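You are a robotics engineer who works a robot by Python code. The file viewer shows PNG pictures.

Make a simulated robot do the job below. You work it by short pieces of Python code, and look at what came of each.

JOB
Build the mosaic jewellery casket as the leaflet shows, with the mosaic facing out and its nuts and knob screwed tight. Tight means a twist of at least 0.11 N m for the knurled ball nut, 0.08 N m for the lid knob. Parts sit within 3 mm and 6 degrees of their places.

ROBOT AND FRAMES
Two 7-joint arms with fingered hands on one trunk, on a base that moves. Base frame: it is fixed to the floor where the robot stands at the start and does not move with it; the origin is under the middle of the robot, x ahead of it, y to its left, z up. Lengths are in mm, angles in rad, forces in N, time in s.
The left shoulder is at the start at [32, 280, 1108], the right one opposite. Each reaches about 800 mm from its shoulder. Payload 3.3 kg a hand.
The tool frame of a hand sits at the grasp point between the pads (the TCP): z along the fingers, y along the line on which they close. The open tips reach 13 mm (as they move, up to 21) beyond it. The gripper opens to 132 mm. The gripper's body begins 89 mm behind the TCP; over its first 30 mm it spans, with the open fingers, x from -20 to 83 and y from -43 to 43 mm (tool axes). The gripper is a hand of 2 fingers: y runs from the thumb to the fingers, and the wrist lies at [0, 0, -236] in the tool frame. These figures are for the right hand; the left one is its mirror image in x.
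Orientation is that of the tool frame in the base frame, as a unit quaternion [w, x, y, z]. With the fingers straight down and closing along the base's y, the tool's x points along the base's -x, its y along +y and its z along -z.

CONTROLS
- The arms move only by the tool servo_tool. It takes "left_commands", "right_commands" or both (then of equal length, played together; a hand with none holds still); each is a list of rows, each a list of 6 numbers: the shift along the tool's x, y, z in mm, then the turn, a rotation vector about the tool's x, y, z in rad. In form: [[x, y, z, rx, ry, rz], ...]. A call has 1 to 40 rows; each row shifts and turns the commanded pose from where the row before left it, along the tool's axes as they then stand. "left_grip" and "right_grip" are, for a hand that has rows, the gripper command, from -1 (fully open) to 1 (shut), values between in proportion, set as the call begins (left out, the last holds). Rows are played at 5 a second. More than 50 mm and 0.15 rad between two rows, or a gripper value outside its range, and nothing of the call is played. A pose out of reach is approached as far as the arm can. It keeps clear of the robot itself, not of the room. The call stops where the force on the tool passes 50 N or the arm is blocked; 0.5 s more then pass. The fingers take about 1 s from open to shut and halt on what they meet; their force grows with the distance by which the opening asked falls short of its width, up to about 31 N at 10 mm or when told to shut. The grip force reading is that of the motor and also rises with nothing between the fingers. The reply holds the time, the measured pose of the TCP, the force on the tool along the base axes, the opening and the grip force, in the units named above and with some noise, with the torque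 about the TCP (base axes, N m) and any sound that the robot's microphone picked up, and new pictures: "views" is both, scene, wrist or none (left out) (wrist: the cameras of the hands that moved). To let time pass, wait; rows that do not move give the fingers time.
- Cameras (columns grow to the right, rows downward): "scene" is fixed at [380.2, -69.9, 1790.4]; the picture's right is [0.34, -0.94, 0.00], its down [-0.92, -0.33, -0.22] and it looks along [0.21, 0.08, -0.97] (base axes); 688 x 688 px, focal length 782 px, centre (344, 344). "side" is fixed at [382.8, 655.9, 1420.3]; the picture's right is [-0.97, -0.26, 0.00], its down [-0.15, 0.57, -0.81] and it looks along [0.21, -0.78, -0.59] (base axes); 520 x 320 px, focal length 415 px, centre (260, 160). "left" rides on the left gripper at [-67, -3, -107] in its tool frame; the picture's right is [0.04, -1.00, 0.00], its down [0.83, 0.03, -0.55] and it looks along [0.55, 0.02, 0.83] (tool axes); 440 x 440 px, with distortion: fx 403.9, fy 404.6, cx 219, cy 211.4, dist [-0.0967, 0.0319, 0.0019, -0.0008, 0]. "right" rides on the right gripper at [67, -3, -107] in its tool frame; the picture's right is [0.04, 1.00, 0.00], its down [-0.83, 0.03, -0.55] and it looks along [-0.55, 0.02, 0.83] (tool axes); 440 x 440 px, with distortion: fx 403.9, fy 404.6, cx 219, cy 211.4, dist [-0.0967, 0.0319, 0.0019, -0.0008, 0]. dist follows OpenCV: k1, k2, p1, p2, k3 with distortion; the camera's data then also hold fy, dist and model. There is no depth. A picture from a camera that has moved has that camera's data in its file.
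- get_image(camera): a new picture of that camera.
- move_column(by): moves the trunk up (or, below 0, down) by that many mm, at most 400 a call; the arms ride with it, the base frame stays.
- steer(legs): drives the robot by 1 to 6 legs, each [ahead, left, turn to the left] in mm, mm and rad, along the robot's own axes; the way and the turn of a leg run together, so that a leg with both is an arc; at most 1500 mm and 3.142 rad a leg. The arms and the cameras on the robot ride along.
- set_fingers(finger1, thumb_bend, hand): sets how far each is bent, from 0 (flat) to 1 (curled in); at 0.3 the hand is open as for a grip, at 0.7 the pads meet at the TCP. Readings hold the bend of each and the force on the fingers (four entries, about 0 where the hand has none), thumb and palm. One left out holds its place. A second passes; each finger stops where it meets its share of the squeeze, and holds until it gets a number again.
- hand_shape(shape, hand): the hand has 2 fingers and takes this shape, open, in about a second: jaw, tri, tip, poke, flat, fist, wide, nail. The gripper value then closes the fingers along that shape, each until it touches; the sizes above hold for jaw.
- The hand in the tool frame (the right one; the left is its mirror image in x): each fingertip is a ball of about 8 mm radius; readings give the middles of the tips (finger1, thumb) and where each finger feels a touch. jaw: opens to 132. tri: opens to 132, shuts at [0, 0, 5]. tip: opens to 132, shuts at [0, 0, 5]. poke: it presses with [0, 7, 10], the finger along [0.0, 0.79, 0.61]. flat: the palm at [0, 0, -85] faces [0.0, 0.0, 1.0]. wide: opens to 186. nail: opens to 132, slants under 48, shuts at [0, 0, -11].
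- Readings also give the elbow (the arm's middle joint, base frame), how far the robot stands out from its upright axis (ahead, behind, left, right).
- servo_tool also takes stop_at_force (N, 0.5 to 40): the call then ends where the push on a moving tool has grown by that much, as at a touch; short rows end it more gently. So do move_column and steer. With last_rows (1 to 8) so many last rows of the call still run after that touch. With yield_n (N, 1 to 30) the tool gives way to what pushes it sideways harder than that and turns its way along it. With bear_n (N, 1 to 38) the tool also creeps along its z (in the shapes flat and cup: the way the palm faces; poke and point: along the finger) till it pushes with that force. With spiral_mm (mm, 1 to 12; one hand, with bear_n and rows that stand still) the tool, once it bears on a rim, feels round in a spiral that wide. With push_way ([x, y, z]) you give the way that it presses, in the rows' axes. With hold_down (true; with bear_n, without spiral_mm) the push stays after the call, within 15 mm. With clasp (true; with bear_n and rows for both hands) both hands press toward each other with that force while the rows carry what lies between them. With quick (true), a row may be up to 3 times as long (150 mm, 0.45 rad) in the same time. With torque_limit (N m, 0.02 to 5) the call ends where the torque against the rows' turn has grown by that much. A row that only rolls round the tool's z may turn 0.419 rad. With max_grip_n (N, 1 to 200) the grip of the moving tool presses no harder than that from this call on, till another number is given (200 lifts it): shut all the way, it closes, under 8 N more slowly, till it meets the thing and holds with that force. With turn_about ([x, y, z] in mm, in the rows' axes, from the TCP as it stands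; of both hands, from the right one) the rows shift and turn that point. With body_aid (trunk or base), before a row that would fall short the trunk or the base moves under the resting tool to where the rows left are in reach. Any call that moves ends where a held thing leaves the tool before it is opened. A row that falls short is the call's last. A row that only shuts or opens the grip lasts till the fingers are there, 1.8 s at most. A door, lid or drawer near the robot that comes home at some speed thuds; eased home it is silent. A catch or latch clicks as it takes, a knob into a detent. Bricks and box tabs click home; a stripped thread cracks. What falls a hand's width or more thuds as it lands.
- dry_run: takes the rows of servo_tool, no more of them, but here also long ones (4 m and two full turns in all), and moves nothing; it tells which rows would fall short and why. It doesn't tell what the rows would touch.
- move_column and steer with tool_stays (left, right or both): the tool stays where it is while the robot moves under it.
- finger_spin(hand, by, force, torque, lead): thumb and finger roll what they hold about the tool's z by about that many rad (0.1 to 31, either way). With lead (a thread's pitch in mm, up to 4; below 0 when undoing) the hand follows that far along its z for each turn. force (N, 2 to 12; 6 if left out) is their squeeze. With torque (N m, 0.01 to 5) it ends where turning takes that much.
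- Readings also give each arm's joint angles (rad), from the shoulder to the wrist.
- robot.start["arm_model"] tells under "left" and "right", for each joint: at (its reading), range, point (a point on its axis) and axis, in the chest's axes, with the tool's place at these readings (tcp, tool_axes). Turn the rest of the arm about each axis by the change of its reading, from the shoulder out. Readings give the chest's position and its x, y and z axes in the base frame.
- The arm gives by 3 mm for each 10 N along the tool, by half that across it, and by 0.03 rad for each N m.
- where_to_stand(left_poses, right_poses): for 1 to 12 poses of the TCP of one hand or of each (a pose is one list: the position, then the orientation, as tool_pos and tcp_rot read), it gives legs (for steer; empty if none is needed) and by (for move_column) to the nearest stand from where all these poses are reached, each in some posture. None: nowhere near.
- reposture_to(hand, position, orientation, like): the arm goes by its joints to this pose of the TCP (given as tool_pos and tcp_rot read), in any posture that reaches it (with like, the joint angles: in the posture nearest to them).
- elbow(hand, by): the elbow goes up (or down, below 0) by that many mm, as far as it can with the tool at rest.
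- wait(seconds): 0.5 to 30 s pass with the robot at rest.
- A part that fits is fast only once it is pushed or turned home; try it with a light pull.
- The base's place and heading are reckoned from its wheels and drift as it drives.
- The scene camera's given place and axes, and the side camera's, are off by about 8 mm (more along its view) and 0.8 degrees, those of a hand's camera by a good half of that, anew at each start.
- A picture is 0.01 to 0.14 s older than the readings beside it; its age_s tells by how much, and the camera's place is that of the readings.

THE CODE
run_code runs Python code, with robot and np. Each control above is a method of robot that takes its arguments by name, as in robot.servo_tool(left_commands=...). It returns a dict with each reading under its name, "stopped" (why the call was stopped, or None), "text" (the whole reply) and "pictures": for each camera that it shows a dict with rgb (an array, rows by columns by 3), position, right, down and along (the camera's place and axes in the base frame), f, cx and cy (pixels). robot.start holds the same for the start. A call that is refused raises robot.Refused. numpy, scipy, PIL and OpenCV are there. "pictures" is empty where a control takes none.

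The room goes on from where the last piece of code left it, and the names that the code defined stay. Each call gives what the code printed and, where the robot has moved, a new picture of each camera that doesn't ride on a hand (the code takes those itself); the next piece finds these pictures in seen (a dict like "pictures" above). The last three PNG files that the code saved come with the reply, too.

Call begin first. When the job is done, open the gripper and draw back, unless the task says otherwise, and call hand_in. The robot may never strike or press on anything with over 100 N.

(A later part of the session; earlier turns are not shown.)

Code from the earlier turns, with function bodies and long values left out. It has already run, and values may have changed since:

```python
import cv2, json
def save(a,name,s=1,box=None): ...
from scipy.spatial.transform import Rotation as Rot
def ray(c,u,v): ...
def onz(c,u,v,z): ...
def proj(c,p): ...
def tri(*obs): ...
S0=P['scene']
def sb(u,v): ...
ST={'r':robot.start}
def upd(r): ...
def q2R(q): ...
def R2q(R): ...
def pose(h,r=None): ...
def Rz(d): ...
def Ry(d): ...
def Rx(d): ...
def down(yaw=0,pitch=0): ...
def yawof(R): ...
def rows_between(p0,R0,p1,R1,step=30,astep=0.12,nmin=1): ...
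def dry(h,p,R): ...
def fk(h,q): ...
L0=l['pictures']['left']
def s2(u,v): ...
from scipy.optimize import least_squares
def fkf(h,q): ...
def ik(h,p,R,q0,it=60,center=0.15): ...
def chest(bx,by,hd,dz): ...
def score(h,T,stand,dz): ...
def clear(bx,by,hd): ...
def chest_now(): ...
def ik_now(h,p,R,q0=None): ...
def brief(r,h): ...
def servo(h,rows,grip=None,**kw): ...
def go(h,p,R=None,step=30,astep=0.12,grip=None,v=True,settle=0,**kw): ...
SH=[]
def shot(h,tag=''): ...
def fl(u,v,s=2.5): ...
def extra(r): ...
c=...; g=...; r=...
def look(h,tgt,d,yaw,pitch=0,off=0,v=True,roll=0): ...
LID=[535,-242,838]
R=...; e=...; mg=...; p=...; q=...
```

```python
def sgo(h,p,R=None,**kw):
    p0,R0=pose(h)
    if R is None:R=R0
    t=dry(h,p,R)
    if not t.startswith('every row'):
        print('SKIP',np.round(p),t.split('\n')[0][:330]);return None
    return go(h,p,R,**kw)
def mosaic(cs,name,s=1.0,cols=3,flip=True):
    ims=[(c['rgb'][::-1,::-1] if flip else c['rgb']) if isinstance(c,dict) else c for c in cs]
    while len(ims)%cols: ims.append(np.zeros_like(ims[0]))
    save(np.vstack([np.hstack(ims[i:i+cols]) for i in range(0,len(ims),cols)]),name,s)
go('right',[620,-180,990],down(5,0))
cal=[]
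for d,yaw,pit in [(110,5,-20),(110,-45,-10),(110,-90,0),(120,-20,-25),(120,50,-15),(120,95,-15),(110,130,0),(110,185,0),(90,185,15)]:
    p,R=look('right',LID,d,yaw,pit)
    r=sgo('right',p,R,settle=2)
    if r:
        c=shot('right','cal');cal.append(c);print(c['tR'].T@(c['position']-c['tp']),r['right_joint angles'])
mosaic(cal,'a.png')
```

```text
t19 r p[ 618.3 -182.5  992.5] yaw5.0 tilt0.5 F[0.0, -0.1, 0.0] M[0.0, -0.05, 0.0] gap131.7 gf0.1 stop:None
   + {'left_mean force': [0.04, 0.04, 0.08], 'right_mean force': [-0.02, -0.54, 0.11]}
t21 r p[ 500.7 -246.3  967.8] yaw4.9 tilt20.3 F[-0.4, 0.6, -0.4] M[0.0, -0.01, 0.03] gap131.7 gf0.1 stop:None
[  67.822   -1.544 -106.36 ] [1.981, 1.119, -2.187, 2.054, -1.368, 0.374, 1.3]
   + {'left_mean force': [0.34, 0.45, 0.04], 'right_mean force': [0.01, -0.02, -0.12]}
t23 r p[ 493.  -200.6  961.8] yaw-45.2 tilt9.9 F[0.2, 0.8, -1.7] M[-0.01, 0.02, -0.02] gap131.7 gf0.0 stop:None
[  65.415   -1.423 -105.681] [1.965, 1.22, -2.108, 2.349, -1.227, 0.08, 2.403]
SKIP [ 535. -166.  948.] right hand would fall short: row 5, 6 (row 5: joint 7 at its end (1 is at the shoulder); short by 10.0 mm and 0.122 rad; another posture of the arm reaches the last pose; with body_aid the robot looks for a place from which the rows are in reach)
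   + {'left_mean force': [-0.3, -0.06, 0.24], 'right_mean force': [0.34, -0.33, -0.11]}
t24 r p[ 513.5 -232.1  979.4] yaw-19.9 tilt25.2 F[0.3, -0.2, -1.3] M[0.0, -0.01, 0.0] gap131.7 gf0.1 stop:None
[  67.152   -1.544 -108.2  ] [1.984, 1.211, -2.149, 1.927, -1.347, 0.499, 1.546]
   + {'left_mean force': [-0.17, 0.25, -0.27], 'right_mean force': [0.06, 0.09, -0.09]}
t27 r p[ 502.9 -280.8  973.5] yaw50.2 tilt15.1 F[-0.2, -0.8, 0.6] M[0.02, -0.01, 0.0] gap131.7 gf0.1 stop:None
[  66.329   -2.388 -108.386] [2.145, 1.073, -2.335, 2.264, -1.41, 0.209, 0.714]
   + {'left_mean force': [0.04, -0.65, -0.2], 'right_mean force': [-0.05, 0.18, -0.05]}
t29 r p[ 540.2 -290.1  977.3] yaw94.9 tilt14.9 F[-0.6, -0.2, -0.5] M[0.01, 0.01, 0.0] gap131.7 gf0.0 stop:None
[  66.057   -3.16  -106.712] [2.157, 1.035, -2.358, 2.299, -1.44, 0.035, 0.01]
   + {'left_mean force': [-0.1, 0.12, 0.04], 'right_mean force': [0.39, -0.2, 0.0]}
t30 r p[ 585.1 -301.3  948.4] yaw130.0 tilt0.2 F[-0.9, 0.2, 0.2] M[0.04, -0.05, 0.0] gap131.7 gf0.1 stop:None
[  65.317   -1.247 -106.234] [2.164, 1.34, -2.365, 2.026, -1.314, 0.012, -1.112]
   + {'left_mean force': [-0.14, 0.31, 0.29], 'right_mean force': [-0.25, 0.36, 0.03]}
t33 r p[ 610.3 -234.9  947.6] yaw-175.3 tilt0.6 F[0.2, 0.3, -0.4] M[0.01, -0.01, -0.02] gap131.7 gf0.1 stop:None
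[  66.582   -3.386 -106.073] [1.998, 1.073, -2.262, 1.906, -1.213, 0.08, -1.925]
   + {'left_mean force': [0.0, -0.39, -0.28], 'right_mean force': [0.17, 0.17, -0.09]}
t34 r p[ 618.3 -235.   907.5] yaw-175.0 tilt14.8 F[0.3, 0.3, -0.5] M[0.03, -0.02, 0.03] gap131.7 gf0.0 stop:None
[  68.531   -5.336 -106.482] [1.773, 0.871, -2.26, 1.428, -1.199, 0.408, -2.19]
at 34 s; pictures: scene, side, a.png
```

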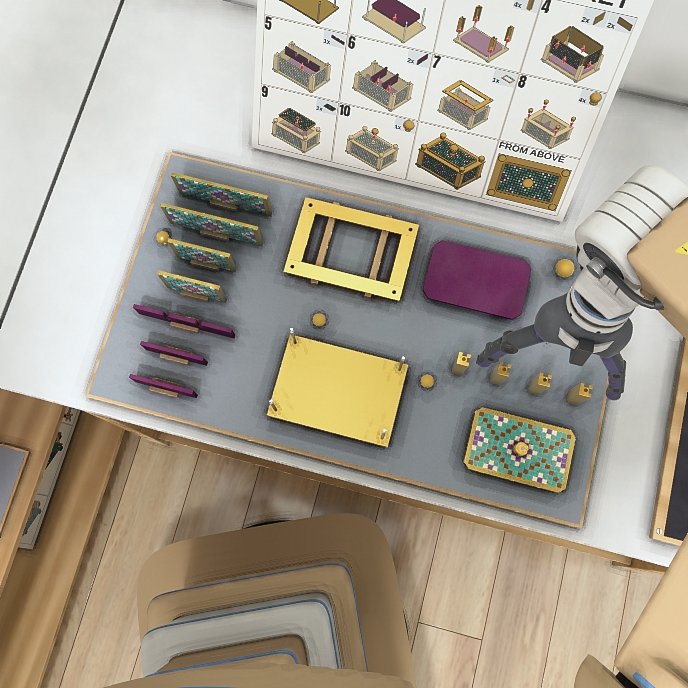

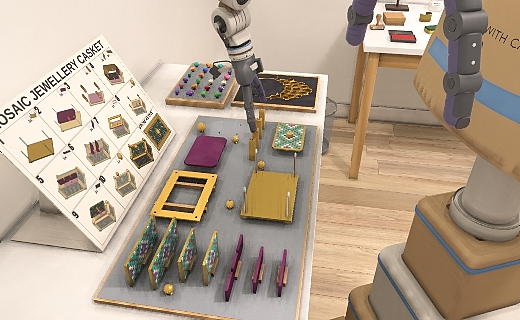

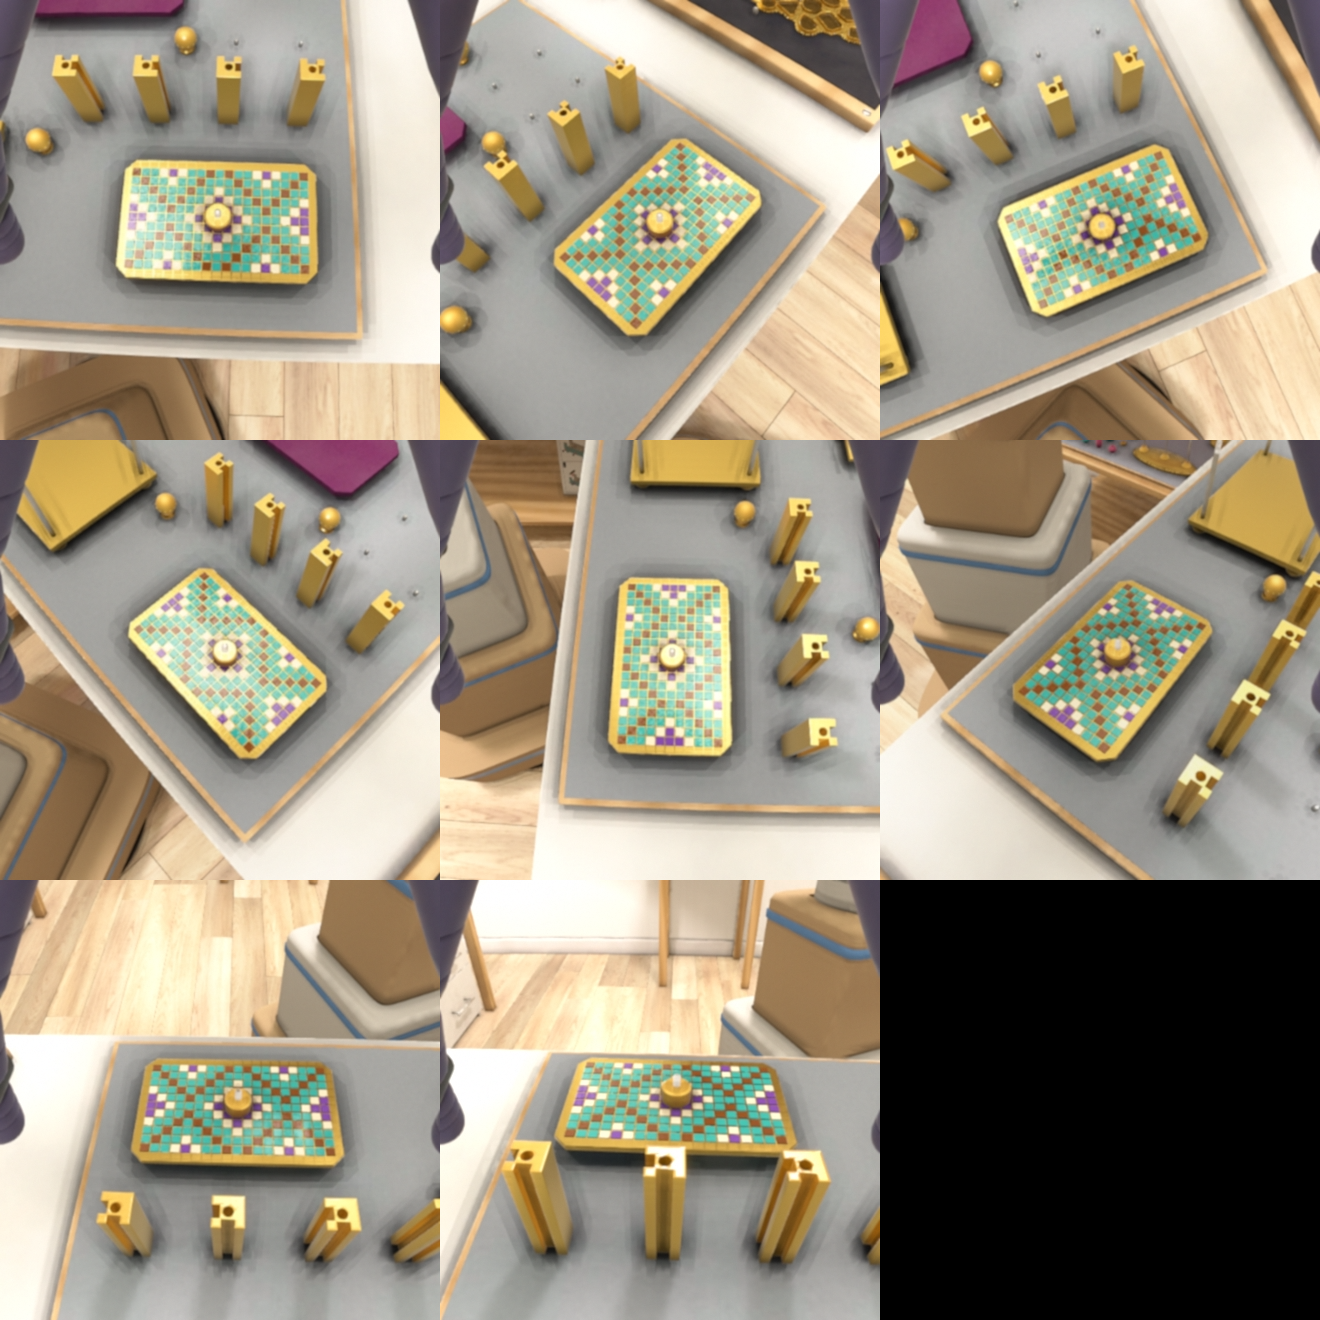

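```python
def extra(r):
    ks=[k for k in r if k not in robot.start and k not in('pictures',) and 'joints allow' not in k and 'mean force' not in k]
    return {k:r[k] for k in ks}
p,R=pose('right');go('right',p+[0,0,80]);go('right',[620,-200,990],down(100,0))
def ortho(c,ctr,z,yaw,w,hh,res):
    # picture up = +x (turned by yaw), right = -y
    nu,nv=int(w/res),int(hh/res)
    U,V=np.meshgrid((np.arange(nu)-(nu-1)/2)*res,(np.arange(nv)-(nv-1)/2)*res)
    R=Rz(yaw);Pw=np.array([ctr[0],ctr[1],z])+(-V.reshape(-1,1))*R[:,0]+(-U.reshape(-1,1))*R[:,1]
    uv=proj(c,Pw).reshape(nv,nu,2).astype(np.float32)
    im=cv2.remap(np.ascontiguousarray(c['rgb']),uv[...,0],uv[...,1],cv2.INTER_CUBIC)
    def back(u,v): return np.array([ctr[0],ctr[1],z])-np.multiply.outer((np.asarray(v)-(nv-1)/2)*res,R[:,0])-np.multiply.outer((np.asarray(u)-(nu-1)/2)*res,R[:,1])
    return im,back
O=[ortho(c,LID,836,5,160,110,0.4) for c in cal]
mosaic([o[0] for o in O],'a.png',1,3)
```

```text
t35 r p[ 622.6 -235.2  989.2] yaw-174.9 tilt14.7 F[-0.2, 0.3, 0.1] M[-0.03, 0.0, -0.01] gap131.7 gf0.1 stop:None
t38 r p[ 616.1 -201.6  987.6] yaw100.1 tilt0.1 F[0.1, 0.1, 0.4] M[-0.01, 0.01, 0.01] gap131.7 gf0.1 stop:None
at 38 s; pictures: scene, side, a.png
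```

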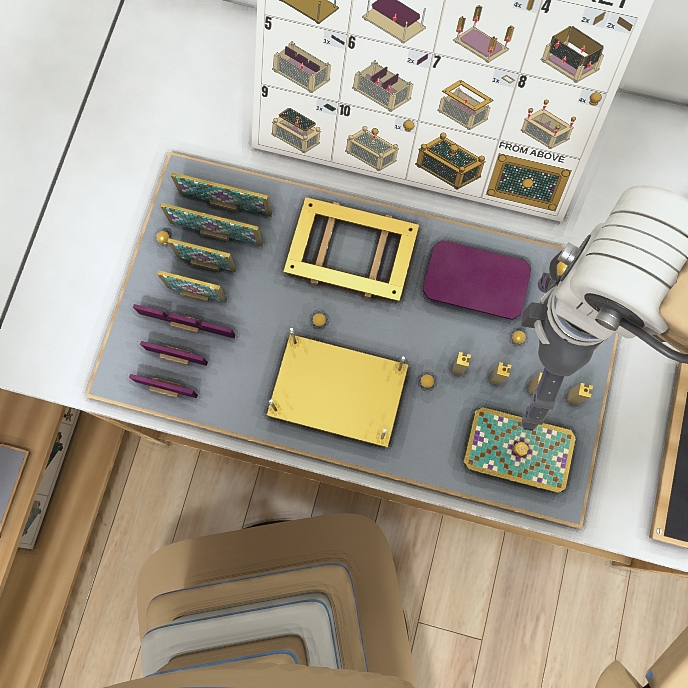

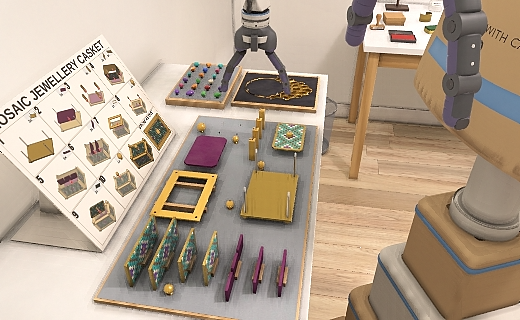

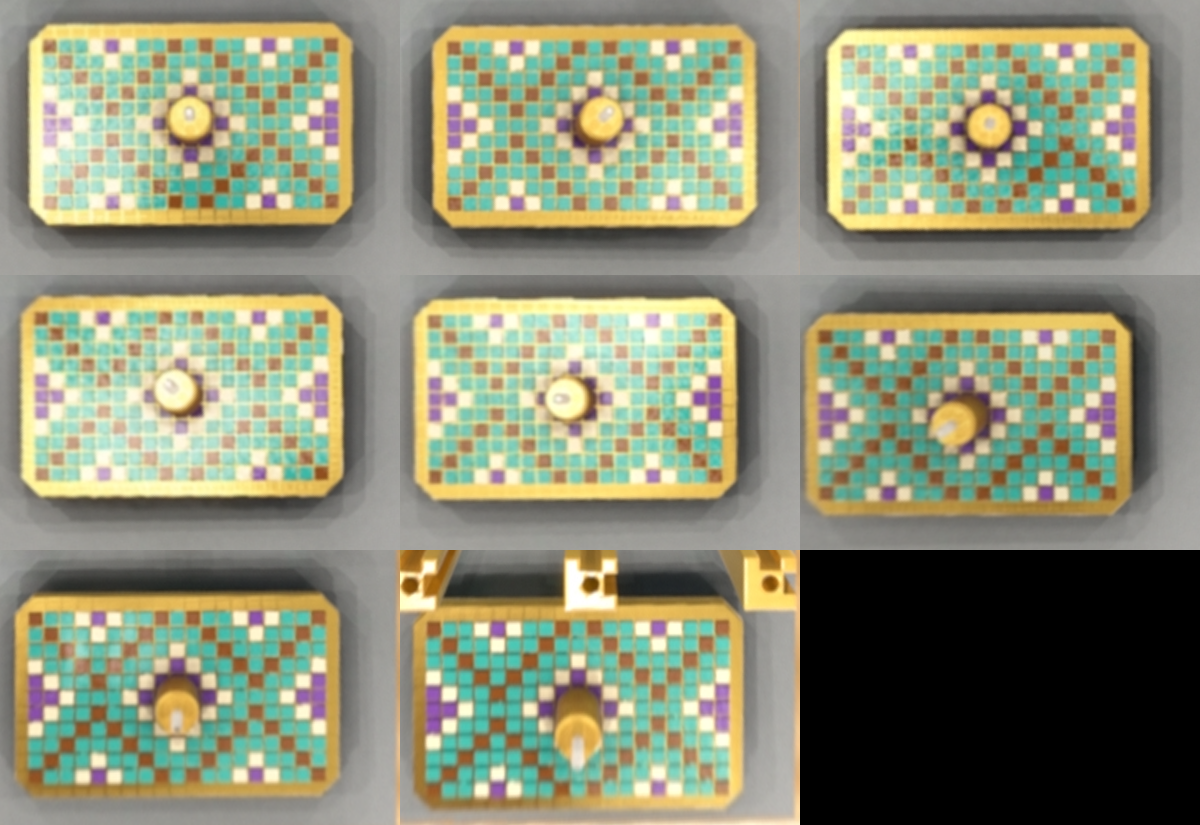

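```python
from scipy import ndimage as ndi
def browns(im):
    f=cv2.GaussianBlur(im.astype(np.float32),(0,0),1.0);R_,G_,B_=f[...,0],f[...,1],f[...,2]
    s=(R_-G_)/(R_+G_+1)
    m=(s>0.11)&(G_>B_)
    m=cv2.erode(m.astype(np.uint8),np.ones((5,5),np.uint8))
    lab,n=ndi.label(m);out=[]
    for i in range(1,n+1):
        a=(lab==i);A=a.sum()
        if 25<A<180:
            yy,xx=np.nonzero(a)
            if np.ptp(xx)<15 and np.ptp(yy)<15: out.append((xx.mean(),yy.mean()))
    return np.array(out)
ctrs=[(190,124),(195,125),(189,128),(181,121),(175,123),(167,140),(177,147),(178,158)]
OBS=[]
for k,((im,back),c) in enumerate(zip(O,cal)):
    b=browns(im);g=(b-ctrs[k])/15.75;gi=np.round(g)
    ok=(np.abs(g-gi).max(1)<0.3)&(np.abs(gi[:,0])<=9)&(np.abs(gi[:,1])<=5)&(np.abs(gi).sum(1)>3)
    b,gi=b[ok],gi[ok]
    H,inl=cv2.findHomography(gi,b,cv2.RANSAC,1.2);inl=inl.ravel()>0
    print(k,len(b),inl.sum(),np.std(cv2.perspectiveTransform(gi[inl][None],H)[0]-b[inl]))
    OBS.append((gi[inl],proj(c,back(b[inl,0],b[inl,1]))))
def camR(c): 
    M=np.stack([c['right'],c['down'],c['along']],1);u,s,vt=np.linalg.svd(M);return u@vt
def corr(c,x):
    R=camR(c);d=dict(c);d['position']=c['position']+R@x[:3];R2=R@Rot.from_rotvec(x[3:6]).as_matrix()
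    d['right'],d['down'],d['along']=R2.T;return d
def gridp(gi,y):
    R=Rz(y[3])@Rx(y[5])@Ry(y[6]);return y[:3]+np.outer(-gi[:,1]*y[4],R[:,0])+np.outer(-gi[:,0]*y[7],R[:,1])
mR=Rot.from_matrix([c['tR'].T@camR(c) for c in SH if c['h']=='right']).mean().as_matrix();print(mR)
print([np.degrees(Rot.from_matrix(mR.T@c['tR'].T@camR(c)).as_rotvec()) for c in cal])
def fromtcp(c):
    d=dict(c);d['position']=c['tp']+c['tR']@[67,-3,-107];d['right'],d['down'],d['along']=(c['tR']@mR).T;return d
for nm,cs in [('cam',cal),('tcp',[fromtcp(c) for c in cal])]:
    f=lambda x:np.concatenate([(proj(corr(c,x[:6]),gridp(gi,x[6:]))-uv).ravel() for c,(gi,uv) in zip(cs,OBS)])
    s=least_squares(f,np.r_[np.zeros(6),535,-238,836,5,6.3,0,0,6.3],x_scale='jac')
    print(nm,s.x,'rms',np.sqrt(np.mean(s.fun**2)))
    print([ (proj(corr(c,s.x[:6]),gridp(gi,s.x[6:]))-uv).mean(0) for c,(gi,uv) in zip(cs,OBS)])
    if nm=='cam':XC={'right':s.x[:6].copy()};LG=s.x[6:].copy()
```

```text
0 22 19 0.21776344728342237
1 28 24 0.21621641163454366
2 25 23 0.28837590438041916
3 6 5 0.06494508536303407
4 6 5 0.04787188621038692
5 33 31 0.3465139044779169
6 33 29 0.2659711635804092
7 28 26 0.12444437598699462
[[ 0.041 -0.832 -0.553]
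 [ 0.999  0.034  0.023]
 [-0.    -0.553  0.833]]
[array([-0.16 , -0.071,  0.039]), array([ 0.024, -0.002, -0.089]), array([ 0.017,  0.014, -0.053]), array([-0.045, -0.002,  0.046]), array([-0.039,  0.   , -0.071]), array([ 0.004, -0.002,  0.146]), array([ 0.184, -0.026,  0.011]), array([ 0.023,  0.041, -0.072])]
cam [   7.023   -3.179  -44.657   -0.009   -0.014    0.043  537.571 -234.45   845.762    2.547    7.093   -0.45     0.567    7.118] rms 0.8334029235169866
[array([ 1.071, -0.466]), array([-0.318, -0.499]), array([-0.25 ,  0.659]), array([ 0.544, -0.179]), array([1.707, 0.542]), array([-1.387, -0.772]), array([0.861, 0.814]), array([-0.023,  0.157])]
tcp [ -17.635   -5.891  -27.987   -0.024    0.071   -0.079  536.581 -235.284  848.147   10.804    6.719    0.769    0.799    6.688] rms 0.7632609826490858
[array([ 1.214, -0.98 ]), array([-0.037,  0.763]), array([-0.558,  0.136]), array([-1.681,  0.916]), array([-0.327, -0.27 ]), array([0.213, 0.261]), array([ 0.426, -0.116]), array([-0.689, -0.416])]
at 38 s; pictures: none, as the robot has not moved
```

```python
go('right',[560,-230,960],down(60,-10),settle=2)
log=[];acc=np.zeros(3)
for d in [[0,0,0],[5,0,0],[5,0,0],[-5,0,0],[-5,0,0],[0,5,0],[0,-5,0],[0,0,-5],[0,0,5],[1,0,0],[1,0,0],[0,1,0],[0,0,0]]:
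    r=servo('right',[d+[0,0,0],[0]*6,[0]*6]);acc+=d;c=shot('right','rep')
    if not log: Rref=c['tR'];pc0=c['position'].copy();pt0=c['tp'].copy()
    cp_,C_=chest_now();pf=cp_+C_@fkf('right',r['right_joint angles'])[0]
    if not log: pf0=pf
    log.append(c)
    print(acc,'tcp',Rref.T@(c['tp']-pt0)-acc,'cam',Rref.T@(c['position']-pc0)-acc,'fk',Rref.T@(pf-pf0)-acc,np.degrees(Rot.from_matrix(camR(log[0]).T@camR(c)).as_rotvec()))
```

```text
t40 r p[ 558.9 -228.2  961.6] yaw59.7 tilt9.8 F[0.3, -0.6, 0.0] M[0.01, 0.02, -0.01] gap131.7 gf0.0 stop:None
[0. 0. 0.] tcp [0. 0. 0.] cam [0. 0. 0.] fk [0. 0. 0.] [0. 0. 0.]
[5. 0. 0.] tcp [-0.603 -0.146  0.553] cam [-0.503 -1.276  0.874] fk [ 0.494 -0.533  0.624] [0.002 0.085 0.007]
[10.  0.  0.] tcp [ 0.372 -0.734 -0.043] cam [ 0.712 -0.849  0.319] fk [ 0.491 -1.328  0.397] [-0.051  0.065 -0.021]
[5. 0. 0.] tcp [ 0.066 -0.857  0.363] cam [-0.059 -1.613  0.544] fk [ 0.097 -0.923  1.012] [0.121 0.157 0.053]
[0. 0. 0.] tcp [-0.587 -1.585  0.709] cam [ 1.274 -0.48  -0.187] fk [-0.09  -1.194  0.372] [0.016 0.104 0.046]
[0. 5. 0.] tcp [-0.943 -0.213 -1.984] cam [ 0.138 -0.162 -0.58 ] fk [ 0.805 -0.623  0.021] [-0.046  0.14  -0.077]
[0. 0. 0.] tcp [-0.073  0.36   0.292] cam [ 0.938 -0.604  0.668] fk [ 0.684 -0.522  0.51 ] [0.133 0.099 0.075]
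[ 0.  0. -5.] tcp [-0.031  1.177  0.328] cam [ 0.566 -0.478  0.734] fk [ 0.007 -0.757  0.798] [-0.021  0.101  0.001]
[0. 0. 0.] tcp [-0.467 -0.453 -0.892] cam [ 0.823 -2.1   -1.078] fk [ 1.1   -0.785 -0.059] [ 0.046  0.155 -0.081]
[1. 0. 0.] tcp [-0.48  -0.936  0.596] cam [ 0.506 -1.402  0.765] fk [ 1.112 -1.455  0.629] [0.019 0.103 0.031]
[2. 0. 0.] tcp [-1.834 -1.044  0.23 ] cam [-0.712 -1.474  0.423] fk [-0.798 -1.248  0.059] [0.007 0.094 0.017]
[2. 1. 0.] tcp [ 0.217 -1.177 -0.532] cam [ 0.266 -1.105  0.796] fk [ 0.647 -1.367  0.012] [-0.011  0.134 -0.   ]
[2. 1. 0.] tcp [ 0.267 -1.09  -0.523] cam [ 0.266 -1.105  0.796] fk [ 0.672 -1.382  0.016] [0.008 0.144 0.003]
at 49 s; pictures: scene, side
```

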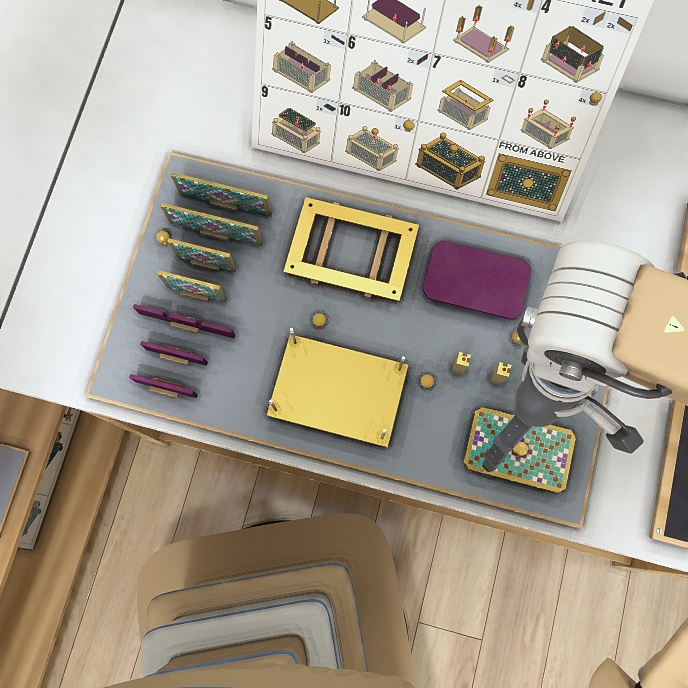

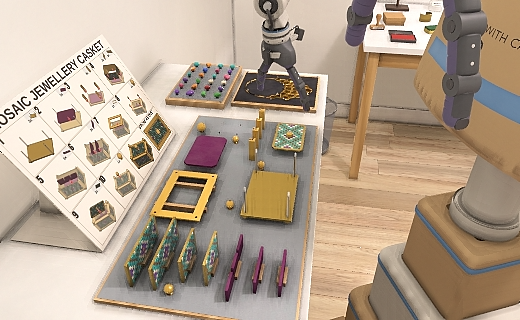

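```python
def gray(im): return cv2.cvtColor(np.ascontiguousarray(im),cv2.COLOR_RGB2GRAY).astype(np.float32)
def gridobs(c,ctr0=None):
    im,back=ortho(c,LID,836,5,170,120,0.4)
    f=im.astype(np.float32);teal=((f[...,1]-f[...,0])>30)
    yy,xx=np.nonzero(ndi.binary_opening(teal,iterations=2));ctr=np.array([(np.percentile(xx,1)+np.percentile(xx,99))/2,(np.percentile(yy,1)+np.percentile(yy,99))/2])
    b=browns(im);g=(b-ctr)/15.75;gi=np.round(g)
    ok=(np.abs(g-gi).max(1)<0.35)&(np.abs(gi[:,0])<=9)&(np.abs(gi[:,1])<=5)&(np.abs(gi).sum(1)>3)
    b,gi=b[ok],gi[ok]
    H,inl=cv2.findHomography(gi,b,cv2.RANSAC,1.0);inl=inl.ravel()>0
    return gi[inl],proj(c,back(b[inl,0],b[inl,1]))
save(log[0]['rgb'],'a.png',1.5)
# track features from the first picture
g0=cv2.cvtColor(log[0]['rgb'],cv2.COLOR_RGB2GRAY)
gi,uv=gridobs(log[0]);P3=np.array([onz(log[0],u,v,836) for u,v in uv]);print(len(P3))
accs=np.cumsum([[0,0,0],[5,0,0],[5,0,0],[-5,0,0],[-5,0,0],[0,5,0],[0,-5,0],[0,0,-5],[0,0,5],[1,0,0],[1,0,0],[0,1,0],[0,0,0]],0)
for c,a in zip(log,accs):
    d=dict(log[0]);d['position']=log[0]['position']+Rref@a
    init=proj(d,P3).astype(np.float32)
    uv2,st,er=cv2.calcOpticalFlowPyrLK(g0,cv2.cvtColor(c['rgb'],cv2.COLOR_RGB2GRAY),uv.astype(np.float32),init.copy(),winSize=(21,21),maxLevel=0,flags=cv2.OPTFLOW_USE_INITIAL_FLOW)
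    def f(x):
        e=dict(d);e['position']=d['position']+Rref@x;return (proj(e,P3)-uv2).ravel()
    s=least_squares(f,np.zeros(3));print(a,'true dev',s.x,'px shift',(uv2-init).mean(0),'rms',np.std(s.fun).round(2),'cam',Rref.T@(c['position']-pc0)-a)
```

```text
19
[0 0 0] true dev [ 0.035 -0.004 -0.035] px shift [0.001 0.049] rms 0.0 cam [0. 0. 0.]
[5 0 0] true dev [ 0.582 -0.749 -0.124] px shift [1.214 1.008] rms 0.2 cam [-0.503 -1.276  0.874]
[10  0  0] true dev [ 1.176 -1.329 -0.403] px shift [2.108 1.901] rms 0.46 cam [ 0.712 -0.849  0.319]
[5 0 0] true dev [ 0.643 -1.006  1.117] px shift [1.735 1.674] rms 0.23 cam [-0.059 -1.613  0.544]
[0 0 0] true dev [ 0.471 -0.97   0.353] px shift [1.658 1.05 ] rms 0.2 cam [ 1.274 -0.48  -0.187]
[0 5 0] true dev [ 0.4   -0.24  -0.735] px shift [0.354 0.427] rms 0.16 cam [ 0.138 -0.162 -0.58 ]
[0 0 0] true dev [ 1.218 -0.002  0.656] px shift [-0.086  2.413] rms 0.22 cam [ 0.938 -0.604  0.668]
[ 0  0 -5] true dev [ 0.298 -0.797  0.434] px shift [1.357 0.748] rms 0.1 cam [ 0.566 -0.478  0.734]
[0 0 0] true dev [ 0.863 -1.225 -0.409] px shift [1.999 1.448] rms 0.19 cam [ 0.823 -2.1   -1.078]
[1 0 0] true dev [ 0.655 -1.451  0.371] px shift [2.466 1.415] rms 0.13 cam [ 0.506 -1.402  0.765]
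[2 0 0] true dev [-0.759 -1.62  -0.022] px shift [ 2.886 -1.218] rms 0.15 cam [-0.712 -1.474  0.423]
[2 1 0] true dev [ 0.482 -1.411 -0.312] px shift [2.366 0.818] rms 0.19 cam [ 0.266 -1.105  0.796]
[2 1 0] true dev [ 0.559 -1.349 -0.327] px shift [2.249 0.942] rms 0.16 cam [ 0.266 -1.105  0.796]
at 49 s; pictures: a.png
```

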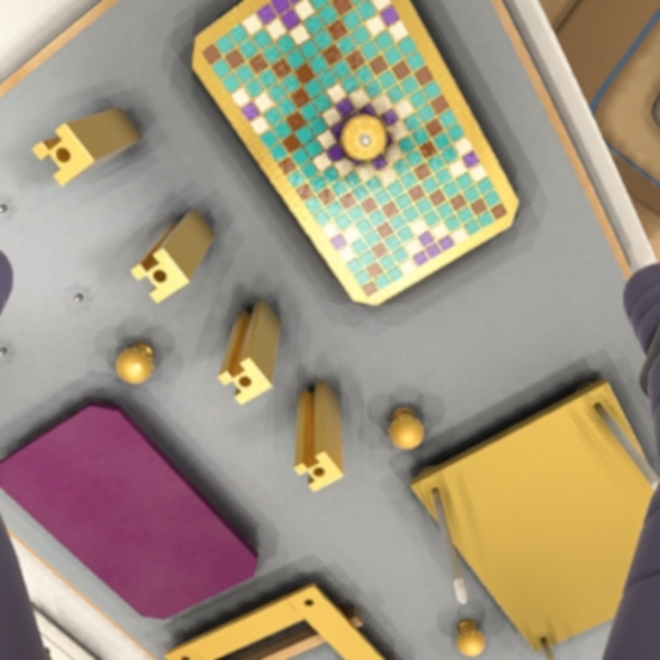

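```python
MO={'right':np.array([67,-3,-107.]),'left':np.array([-67,-3,-107.])}
MR={'right':mR}
def fuse(c):
    d=dict(c);h=c['h'];Rc=camR(c);Rt=Rc@MR[h].T
    d['position']=0.62*c['position']+0.38*(c['tp']+Rt@MO[h]);return d
def ba(cs,obs,sp=0.5,prior=True):
    n=len(cs)
    def f(x):
        y=np.r_[x[6:11],0,0,x[10]];res=[]
        for k,(c,(gi,uv)) in enumerate(zip(cs,obs)):
            e=x[11+6*k:17+6*k]
            res.append((proj(corr(c,x[:6]+e),gridp(gi,y))-uv).ravel()/0.3);res.append(e[:3]/sp);res.append(e[3:]/0.001)
        res.append(x[:3]/3.5);res.append(x[3:6]/0.006)
        return np.concatenate(res)
    s=least_squares(f,np.r_[np.zeros(6),535,-238,836,5,6.3,np.zeros(6*n)],x_scale='jac')
    cov=np.linalg.inv(s.jac.T@s.jac);print(s.x[:11],'\nsd',np.sqrt(np.diag(cov))[:11],'chi',np.mean(s.fun**2));print(s.x[11:].reshape(-1,6)*[1,1,1,57.3,57.3,57.3])
    return s.x
print(np.mean([c['tR'].T@(c['position']-c['tp']) for c in SH],0))
x=ba([fuse(c) for c in cal]+[fuse(log[0]),fuse(log[2])],OBS+[gridobs(log[0]),gridobs(log[2])])
```

```text
[  66.265   -2.138 -107.122]
[   1.292    0.239    4.19    -0.001    0.003    0.004  537.191 -235.956  846.765    5.014    5.9  ] 
sd [0.57  0.682 1.459 0.001 0.002 0.003 0.262 0.189 1.253 0.193 0.033] chi 0.3333393032243039
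[[ 0.689 -0.408  0.338  0.033  0.038 -0.001]
 [-0.123  0.202  0.208 -0.02  -0.015 -0.015]
 [-0.336  0.051 -0.658 -0.005 -0.031  0.023]
 [-0.041  0.203 -0.109 -0.011  0.007 -0.027]
 [ 0.464 -0.142  0.257  0.015  0.018  0.014]
 [-0.593 -0.323 -0.128  0.015 -0.015 -0.063]
 [ 0.535  0.043  0.392 -0.011  0.033  0.022]
 [-0.316  0.111 -0.105 -0.002  0.012 -0.012]
 [ 0.108  0.147 -0.105 -0.009 -0.005  0.028]
 [-0.362  0.12  -0.005 -0.005 -0.037  0.036]]
at 49 s; pictures: none, as the robot has not moved
```

```python
XC={'right':x[:6].copy(),'left':np.zeros(6)};MO={'right':np.array([66.5,-2.5,-107.1]),'left':np.array([-66.5,-2.5,-107.1])}
MR['left']=q2R(robot.start['left_tcp_rot']).T@camR(L0)
CMD={}
def creset(h):
    p,R=pose(h);CMD[h]={'p':p,'R':R,'v':0.75,'vr':1.0}
def cpose(h): return CMD[h]['p'].copy(),CMD[h]['R'].copy()
def servo(h,rows,grip=None,**kw):
    a={h+'_commands':[[float(x) for x in w] for w in rows]}
    if grip is not None:a[h+'_grip']=float(grip)
    r=upd(robot.servo_tool(**a,**kw))
    e=extra(r)
    if e: print('   +',e)
    k=CMD[h];p,R=k['p'],k['R'];mv=False
    for w in rows:
        p=p+R@np.array(w[:3]);R=R@Rot.from_rotvec(w[3:]).as_matrix();mv=mv or np.abs(w).max()>0
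    pm,Rm=pose(h);F=np.array(r[h+'_force'])
    dr=Rot.from_matrix(R.T@Rm).as_rotvec()
    special=any(kw.get(a) for a in('bear_n','yield_n','turn_about'))
    if r['stopped'] or special or np.linalg.norm(pm-p)>4+0.3*np.linalg.norm(F) or np.linalg.norm(dr)>0.04:
        if not(r['stopped'] or special): print('   (tracking reset)',pm-p,dr)
        creset(h)
    else:
        k['p'],k['R']=p,R
        if mv and np.linalg.norm(F)<3:
            k['v']+=0.004;g=k['v']/(k['v']+0.75);k['p']=p+g*(pm-p);k['v']*=1-g
            k['vr']+=0.005;g=k['vr']/(k['vr']+1);k['R']=R@Rot.from_rotvec(g*dr).as_matrix();k['vr']*=1-g
    return r
def go(h,p,R=None,step=30,astep=0.12,grip=None,v=True,settle=0,**kw):
    p0,R0=cpose(h)
    if R is None:R=R0
    rows=rows_between(p0,R0,np.array(p,float),R,step,astep)+[[0.]*6]*settle
    for i in range(0,len(rows),40):
        r=servo(h,rows[i:i+40],grip,**kw)
        if r['stopped']:break
    if v or r['stopped']:print(brief(r,h))
    return r
def brief(r,h):
    p,R=pose(h,r);F=r.get(h+'_mean force',r[h+'_force'])
    return 't%.0f %s p%s yaw%.1f tilt%.1f F%s M%s gap%.1f gf%.1f stop:%s'%(r['t'],h[0],p,yawof(R),np.degrees(np.arccos(min(1,-R[2,2]))),F,r[h+'_moment'],r[h+'_finger_gap'],r[h+'_grasp_force'],r['stopped'])
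def shot(h,tag='',n=1,free=True):
    ims=[]
    for i in range(n):
        r=robot.get_image(camera=h);c=dict(r['pictures'][h]);ims.append(c['rgb'].astype(np.float32))
    c['rgb']=np.clip(np.mean(ims,0)+0.5,0,255).astype(np.uint8);c['tag']=tag;c['h']=h
    c['tp'],c['tR']=pose(h);Rt=camR(c)@MR[h].T
    pc=c['position']-Rt@MO[h];w=[1/0.25,1/0.49];ps=[pc,c['tp']]
    k=CMD[h]
    if free and np.linalg.norm(k['p']-pc)<3 and k['v']<0.5: w.append(1/(0.25+k['v']));ps.append(k['p'])
    c['tcp']=np.average(ps,0,w);c['Rt']=Rt;c['position']=c['tcp']+Rt@MO[h]
    c['raw']={a:c[a] for a in('position','right','down','along')}
    c=corr(c,XC[h]);c['i']=len(SH);SH.append(c);return c
def recal(c): 
    d=dict(c);d.update(c['raw']);return corr(d,XC[c['h']])
def hold(h,n=3,grip=None,**kw):
    r=servo(h,[[0]*6]*n,grip,**kw);print(brief(r,h));return r
creset('right');creset('left')
go('right',[600,-120,1000],down(5,0))
V={}
go('right',[640,-125,950],down(5,0),settle=2);V['l1']=shot('right')
go('right',[700,-200,950],down(70,0),settle=2);V['l2']=shot('right')
go('right',[700,-50,960],down(-60,0),settle=2);V['l3']=shot('right')
mosaic([V['l1'],V['l2'],V['l3']],'a.png',1.3)
```

```text
t51 r p[ 599.5 -120.7  998.9] yaw4.9 tilt0.3 F[0.3, 0.6, -0.3] M[0.02, 0.0, 0.01] gap131.7 gf0.0 stop:None
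t52 r p[ 639.3 -125.1  948.9] yaw5.2 tilt0.2 F[0.3, 0.5, -0.53] M[-0.03, 0.0, -0.02] gap131.7 gf0.0 stop:None
t55 r p[ 700.  -199.4  949.6] yaw69.6 tilt0.3 F[0.16, -0.39, -0.04] M[0.03, 0.0, 0.01] gap131.7 gf0.0 stop:None
t60 r p[699.5 -49.1 956.3] yaw-60.0 tilt0.3 F[-0.02, 0.04, -0.29] M[0.03, -0.05, -0.02] gap131.7 gf0.1 stop:None
at 60 s; pictures: scene, side, a.png
```

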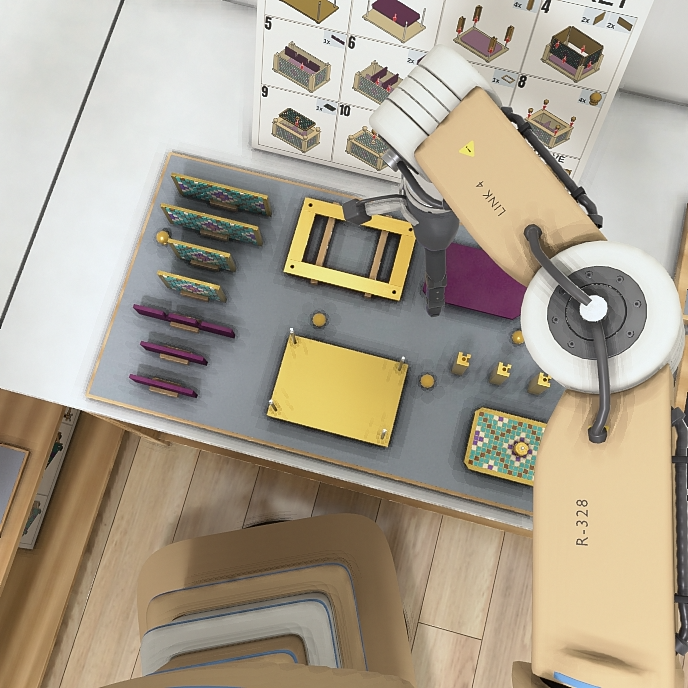

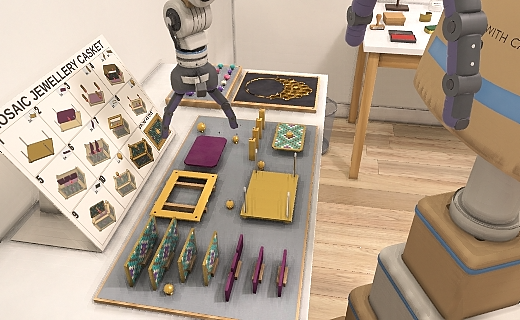

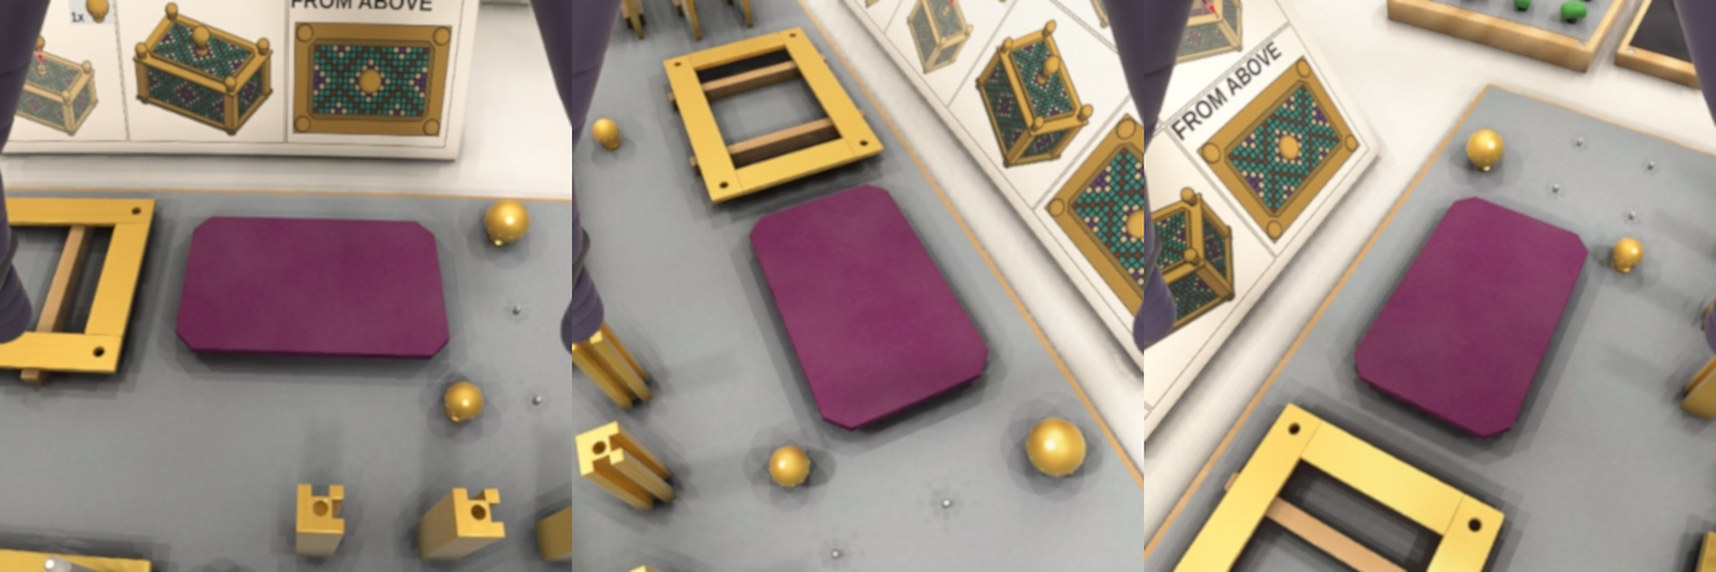

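```python
go('right',[600,-40,990],down(5,0))
B=[533,-5,860]
for k,(d,yaw,pit) in enumerate([(120,5,-12),(110,-60,-5),(110,80,0),(110,170,0)]):
    p,R=look('right',B,d,yaw,pit)
    r=sgo('right',p,R,settle=2)
    if r:V['b%d'%k]=shot('right',n=2)
mosaic([V[k] for k in V if k[0]=='b'],'a.png',1.6,2)
```

```text
t62 r p[599.7 -39.5 990. ] yaw4.8 tilt0.1 F[-0.6, 0.0, 0.4] M[0.0, 0.0, 0.01] gap131.7 gf0.1 stop:None
t65 r p[475.4  -8.4 995.1] yaw4.8 tilt12.1 F[-0.28, -0.01, 0.12] M[-0.01, 0.0, 0.01] gap131.7 gf0.1 stop:None
t67 r p[500.2  54.4 974.3] yaw-60.1 tilt4.9 F[0.16, 0.07, 0.29] M[0.0, -0.01, -0.01] gap131.7 gf0.0 stop:None
t72 r p[521.5 -79.5 970.6] yaw79.9 tilt0.2 F[0.07, 0.11, -0.04] M[-0.03, -0.01, 0.02] gap131.7 gf0.0 stop:None
t75 r p[609.  -18.2 968.9] yaw170.0 tilt0.1 F[0.42, 0.15, -0.14] M[-0.01, -0.01, -0.01] gap131.7 gf0.1 stop:None
at 75 s; pictures: scene, side, a.png
```

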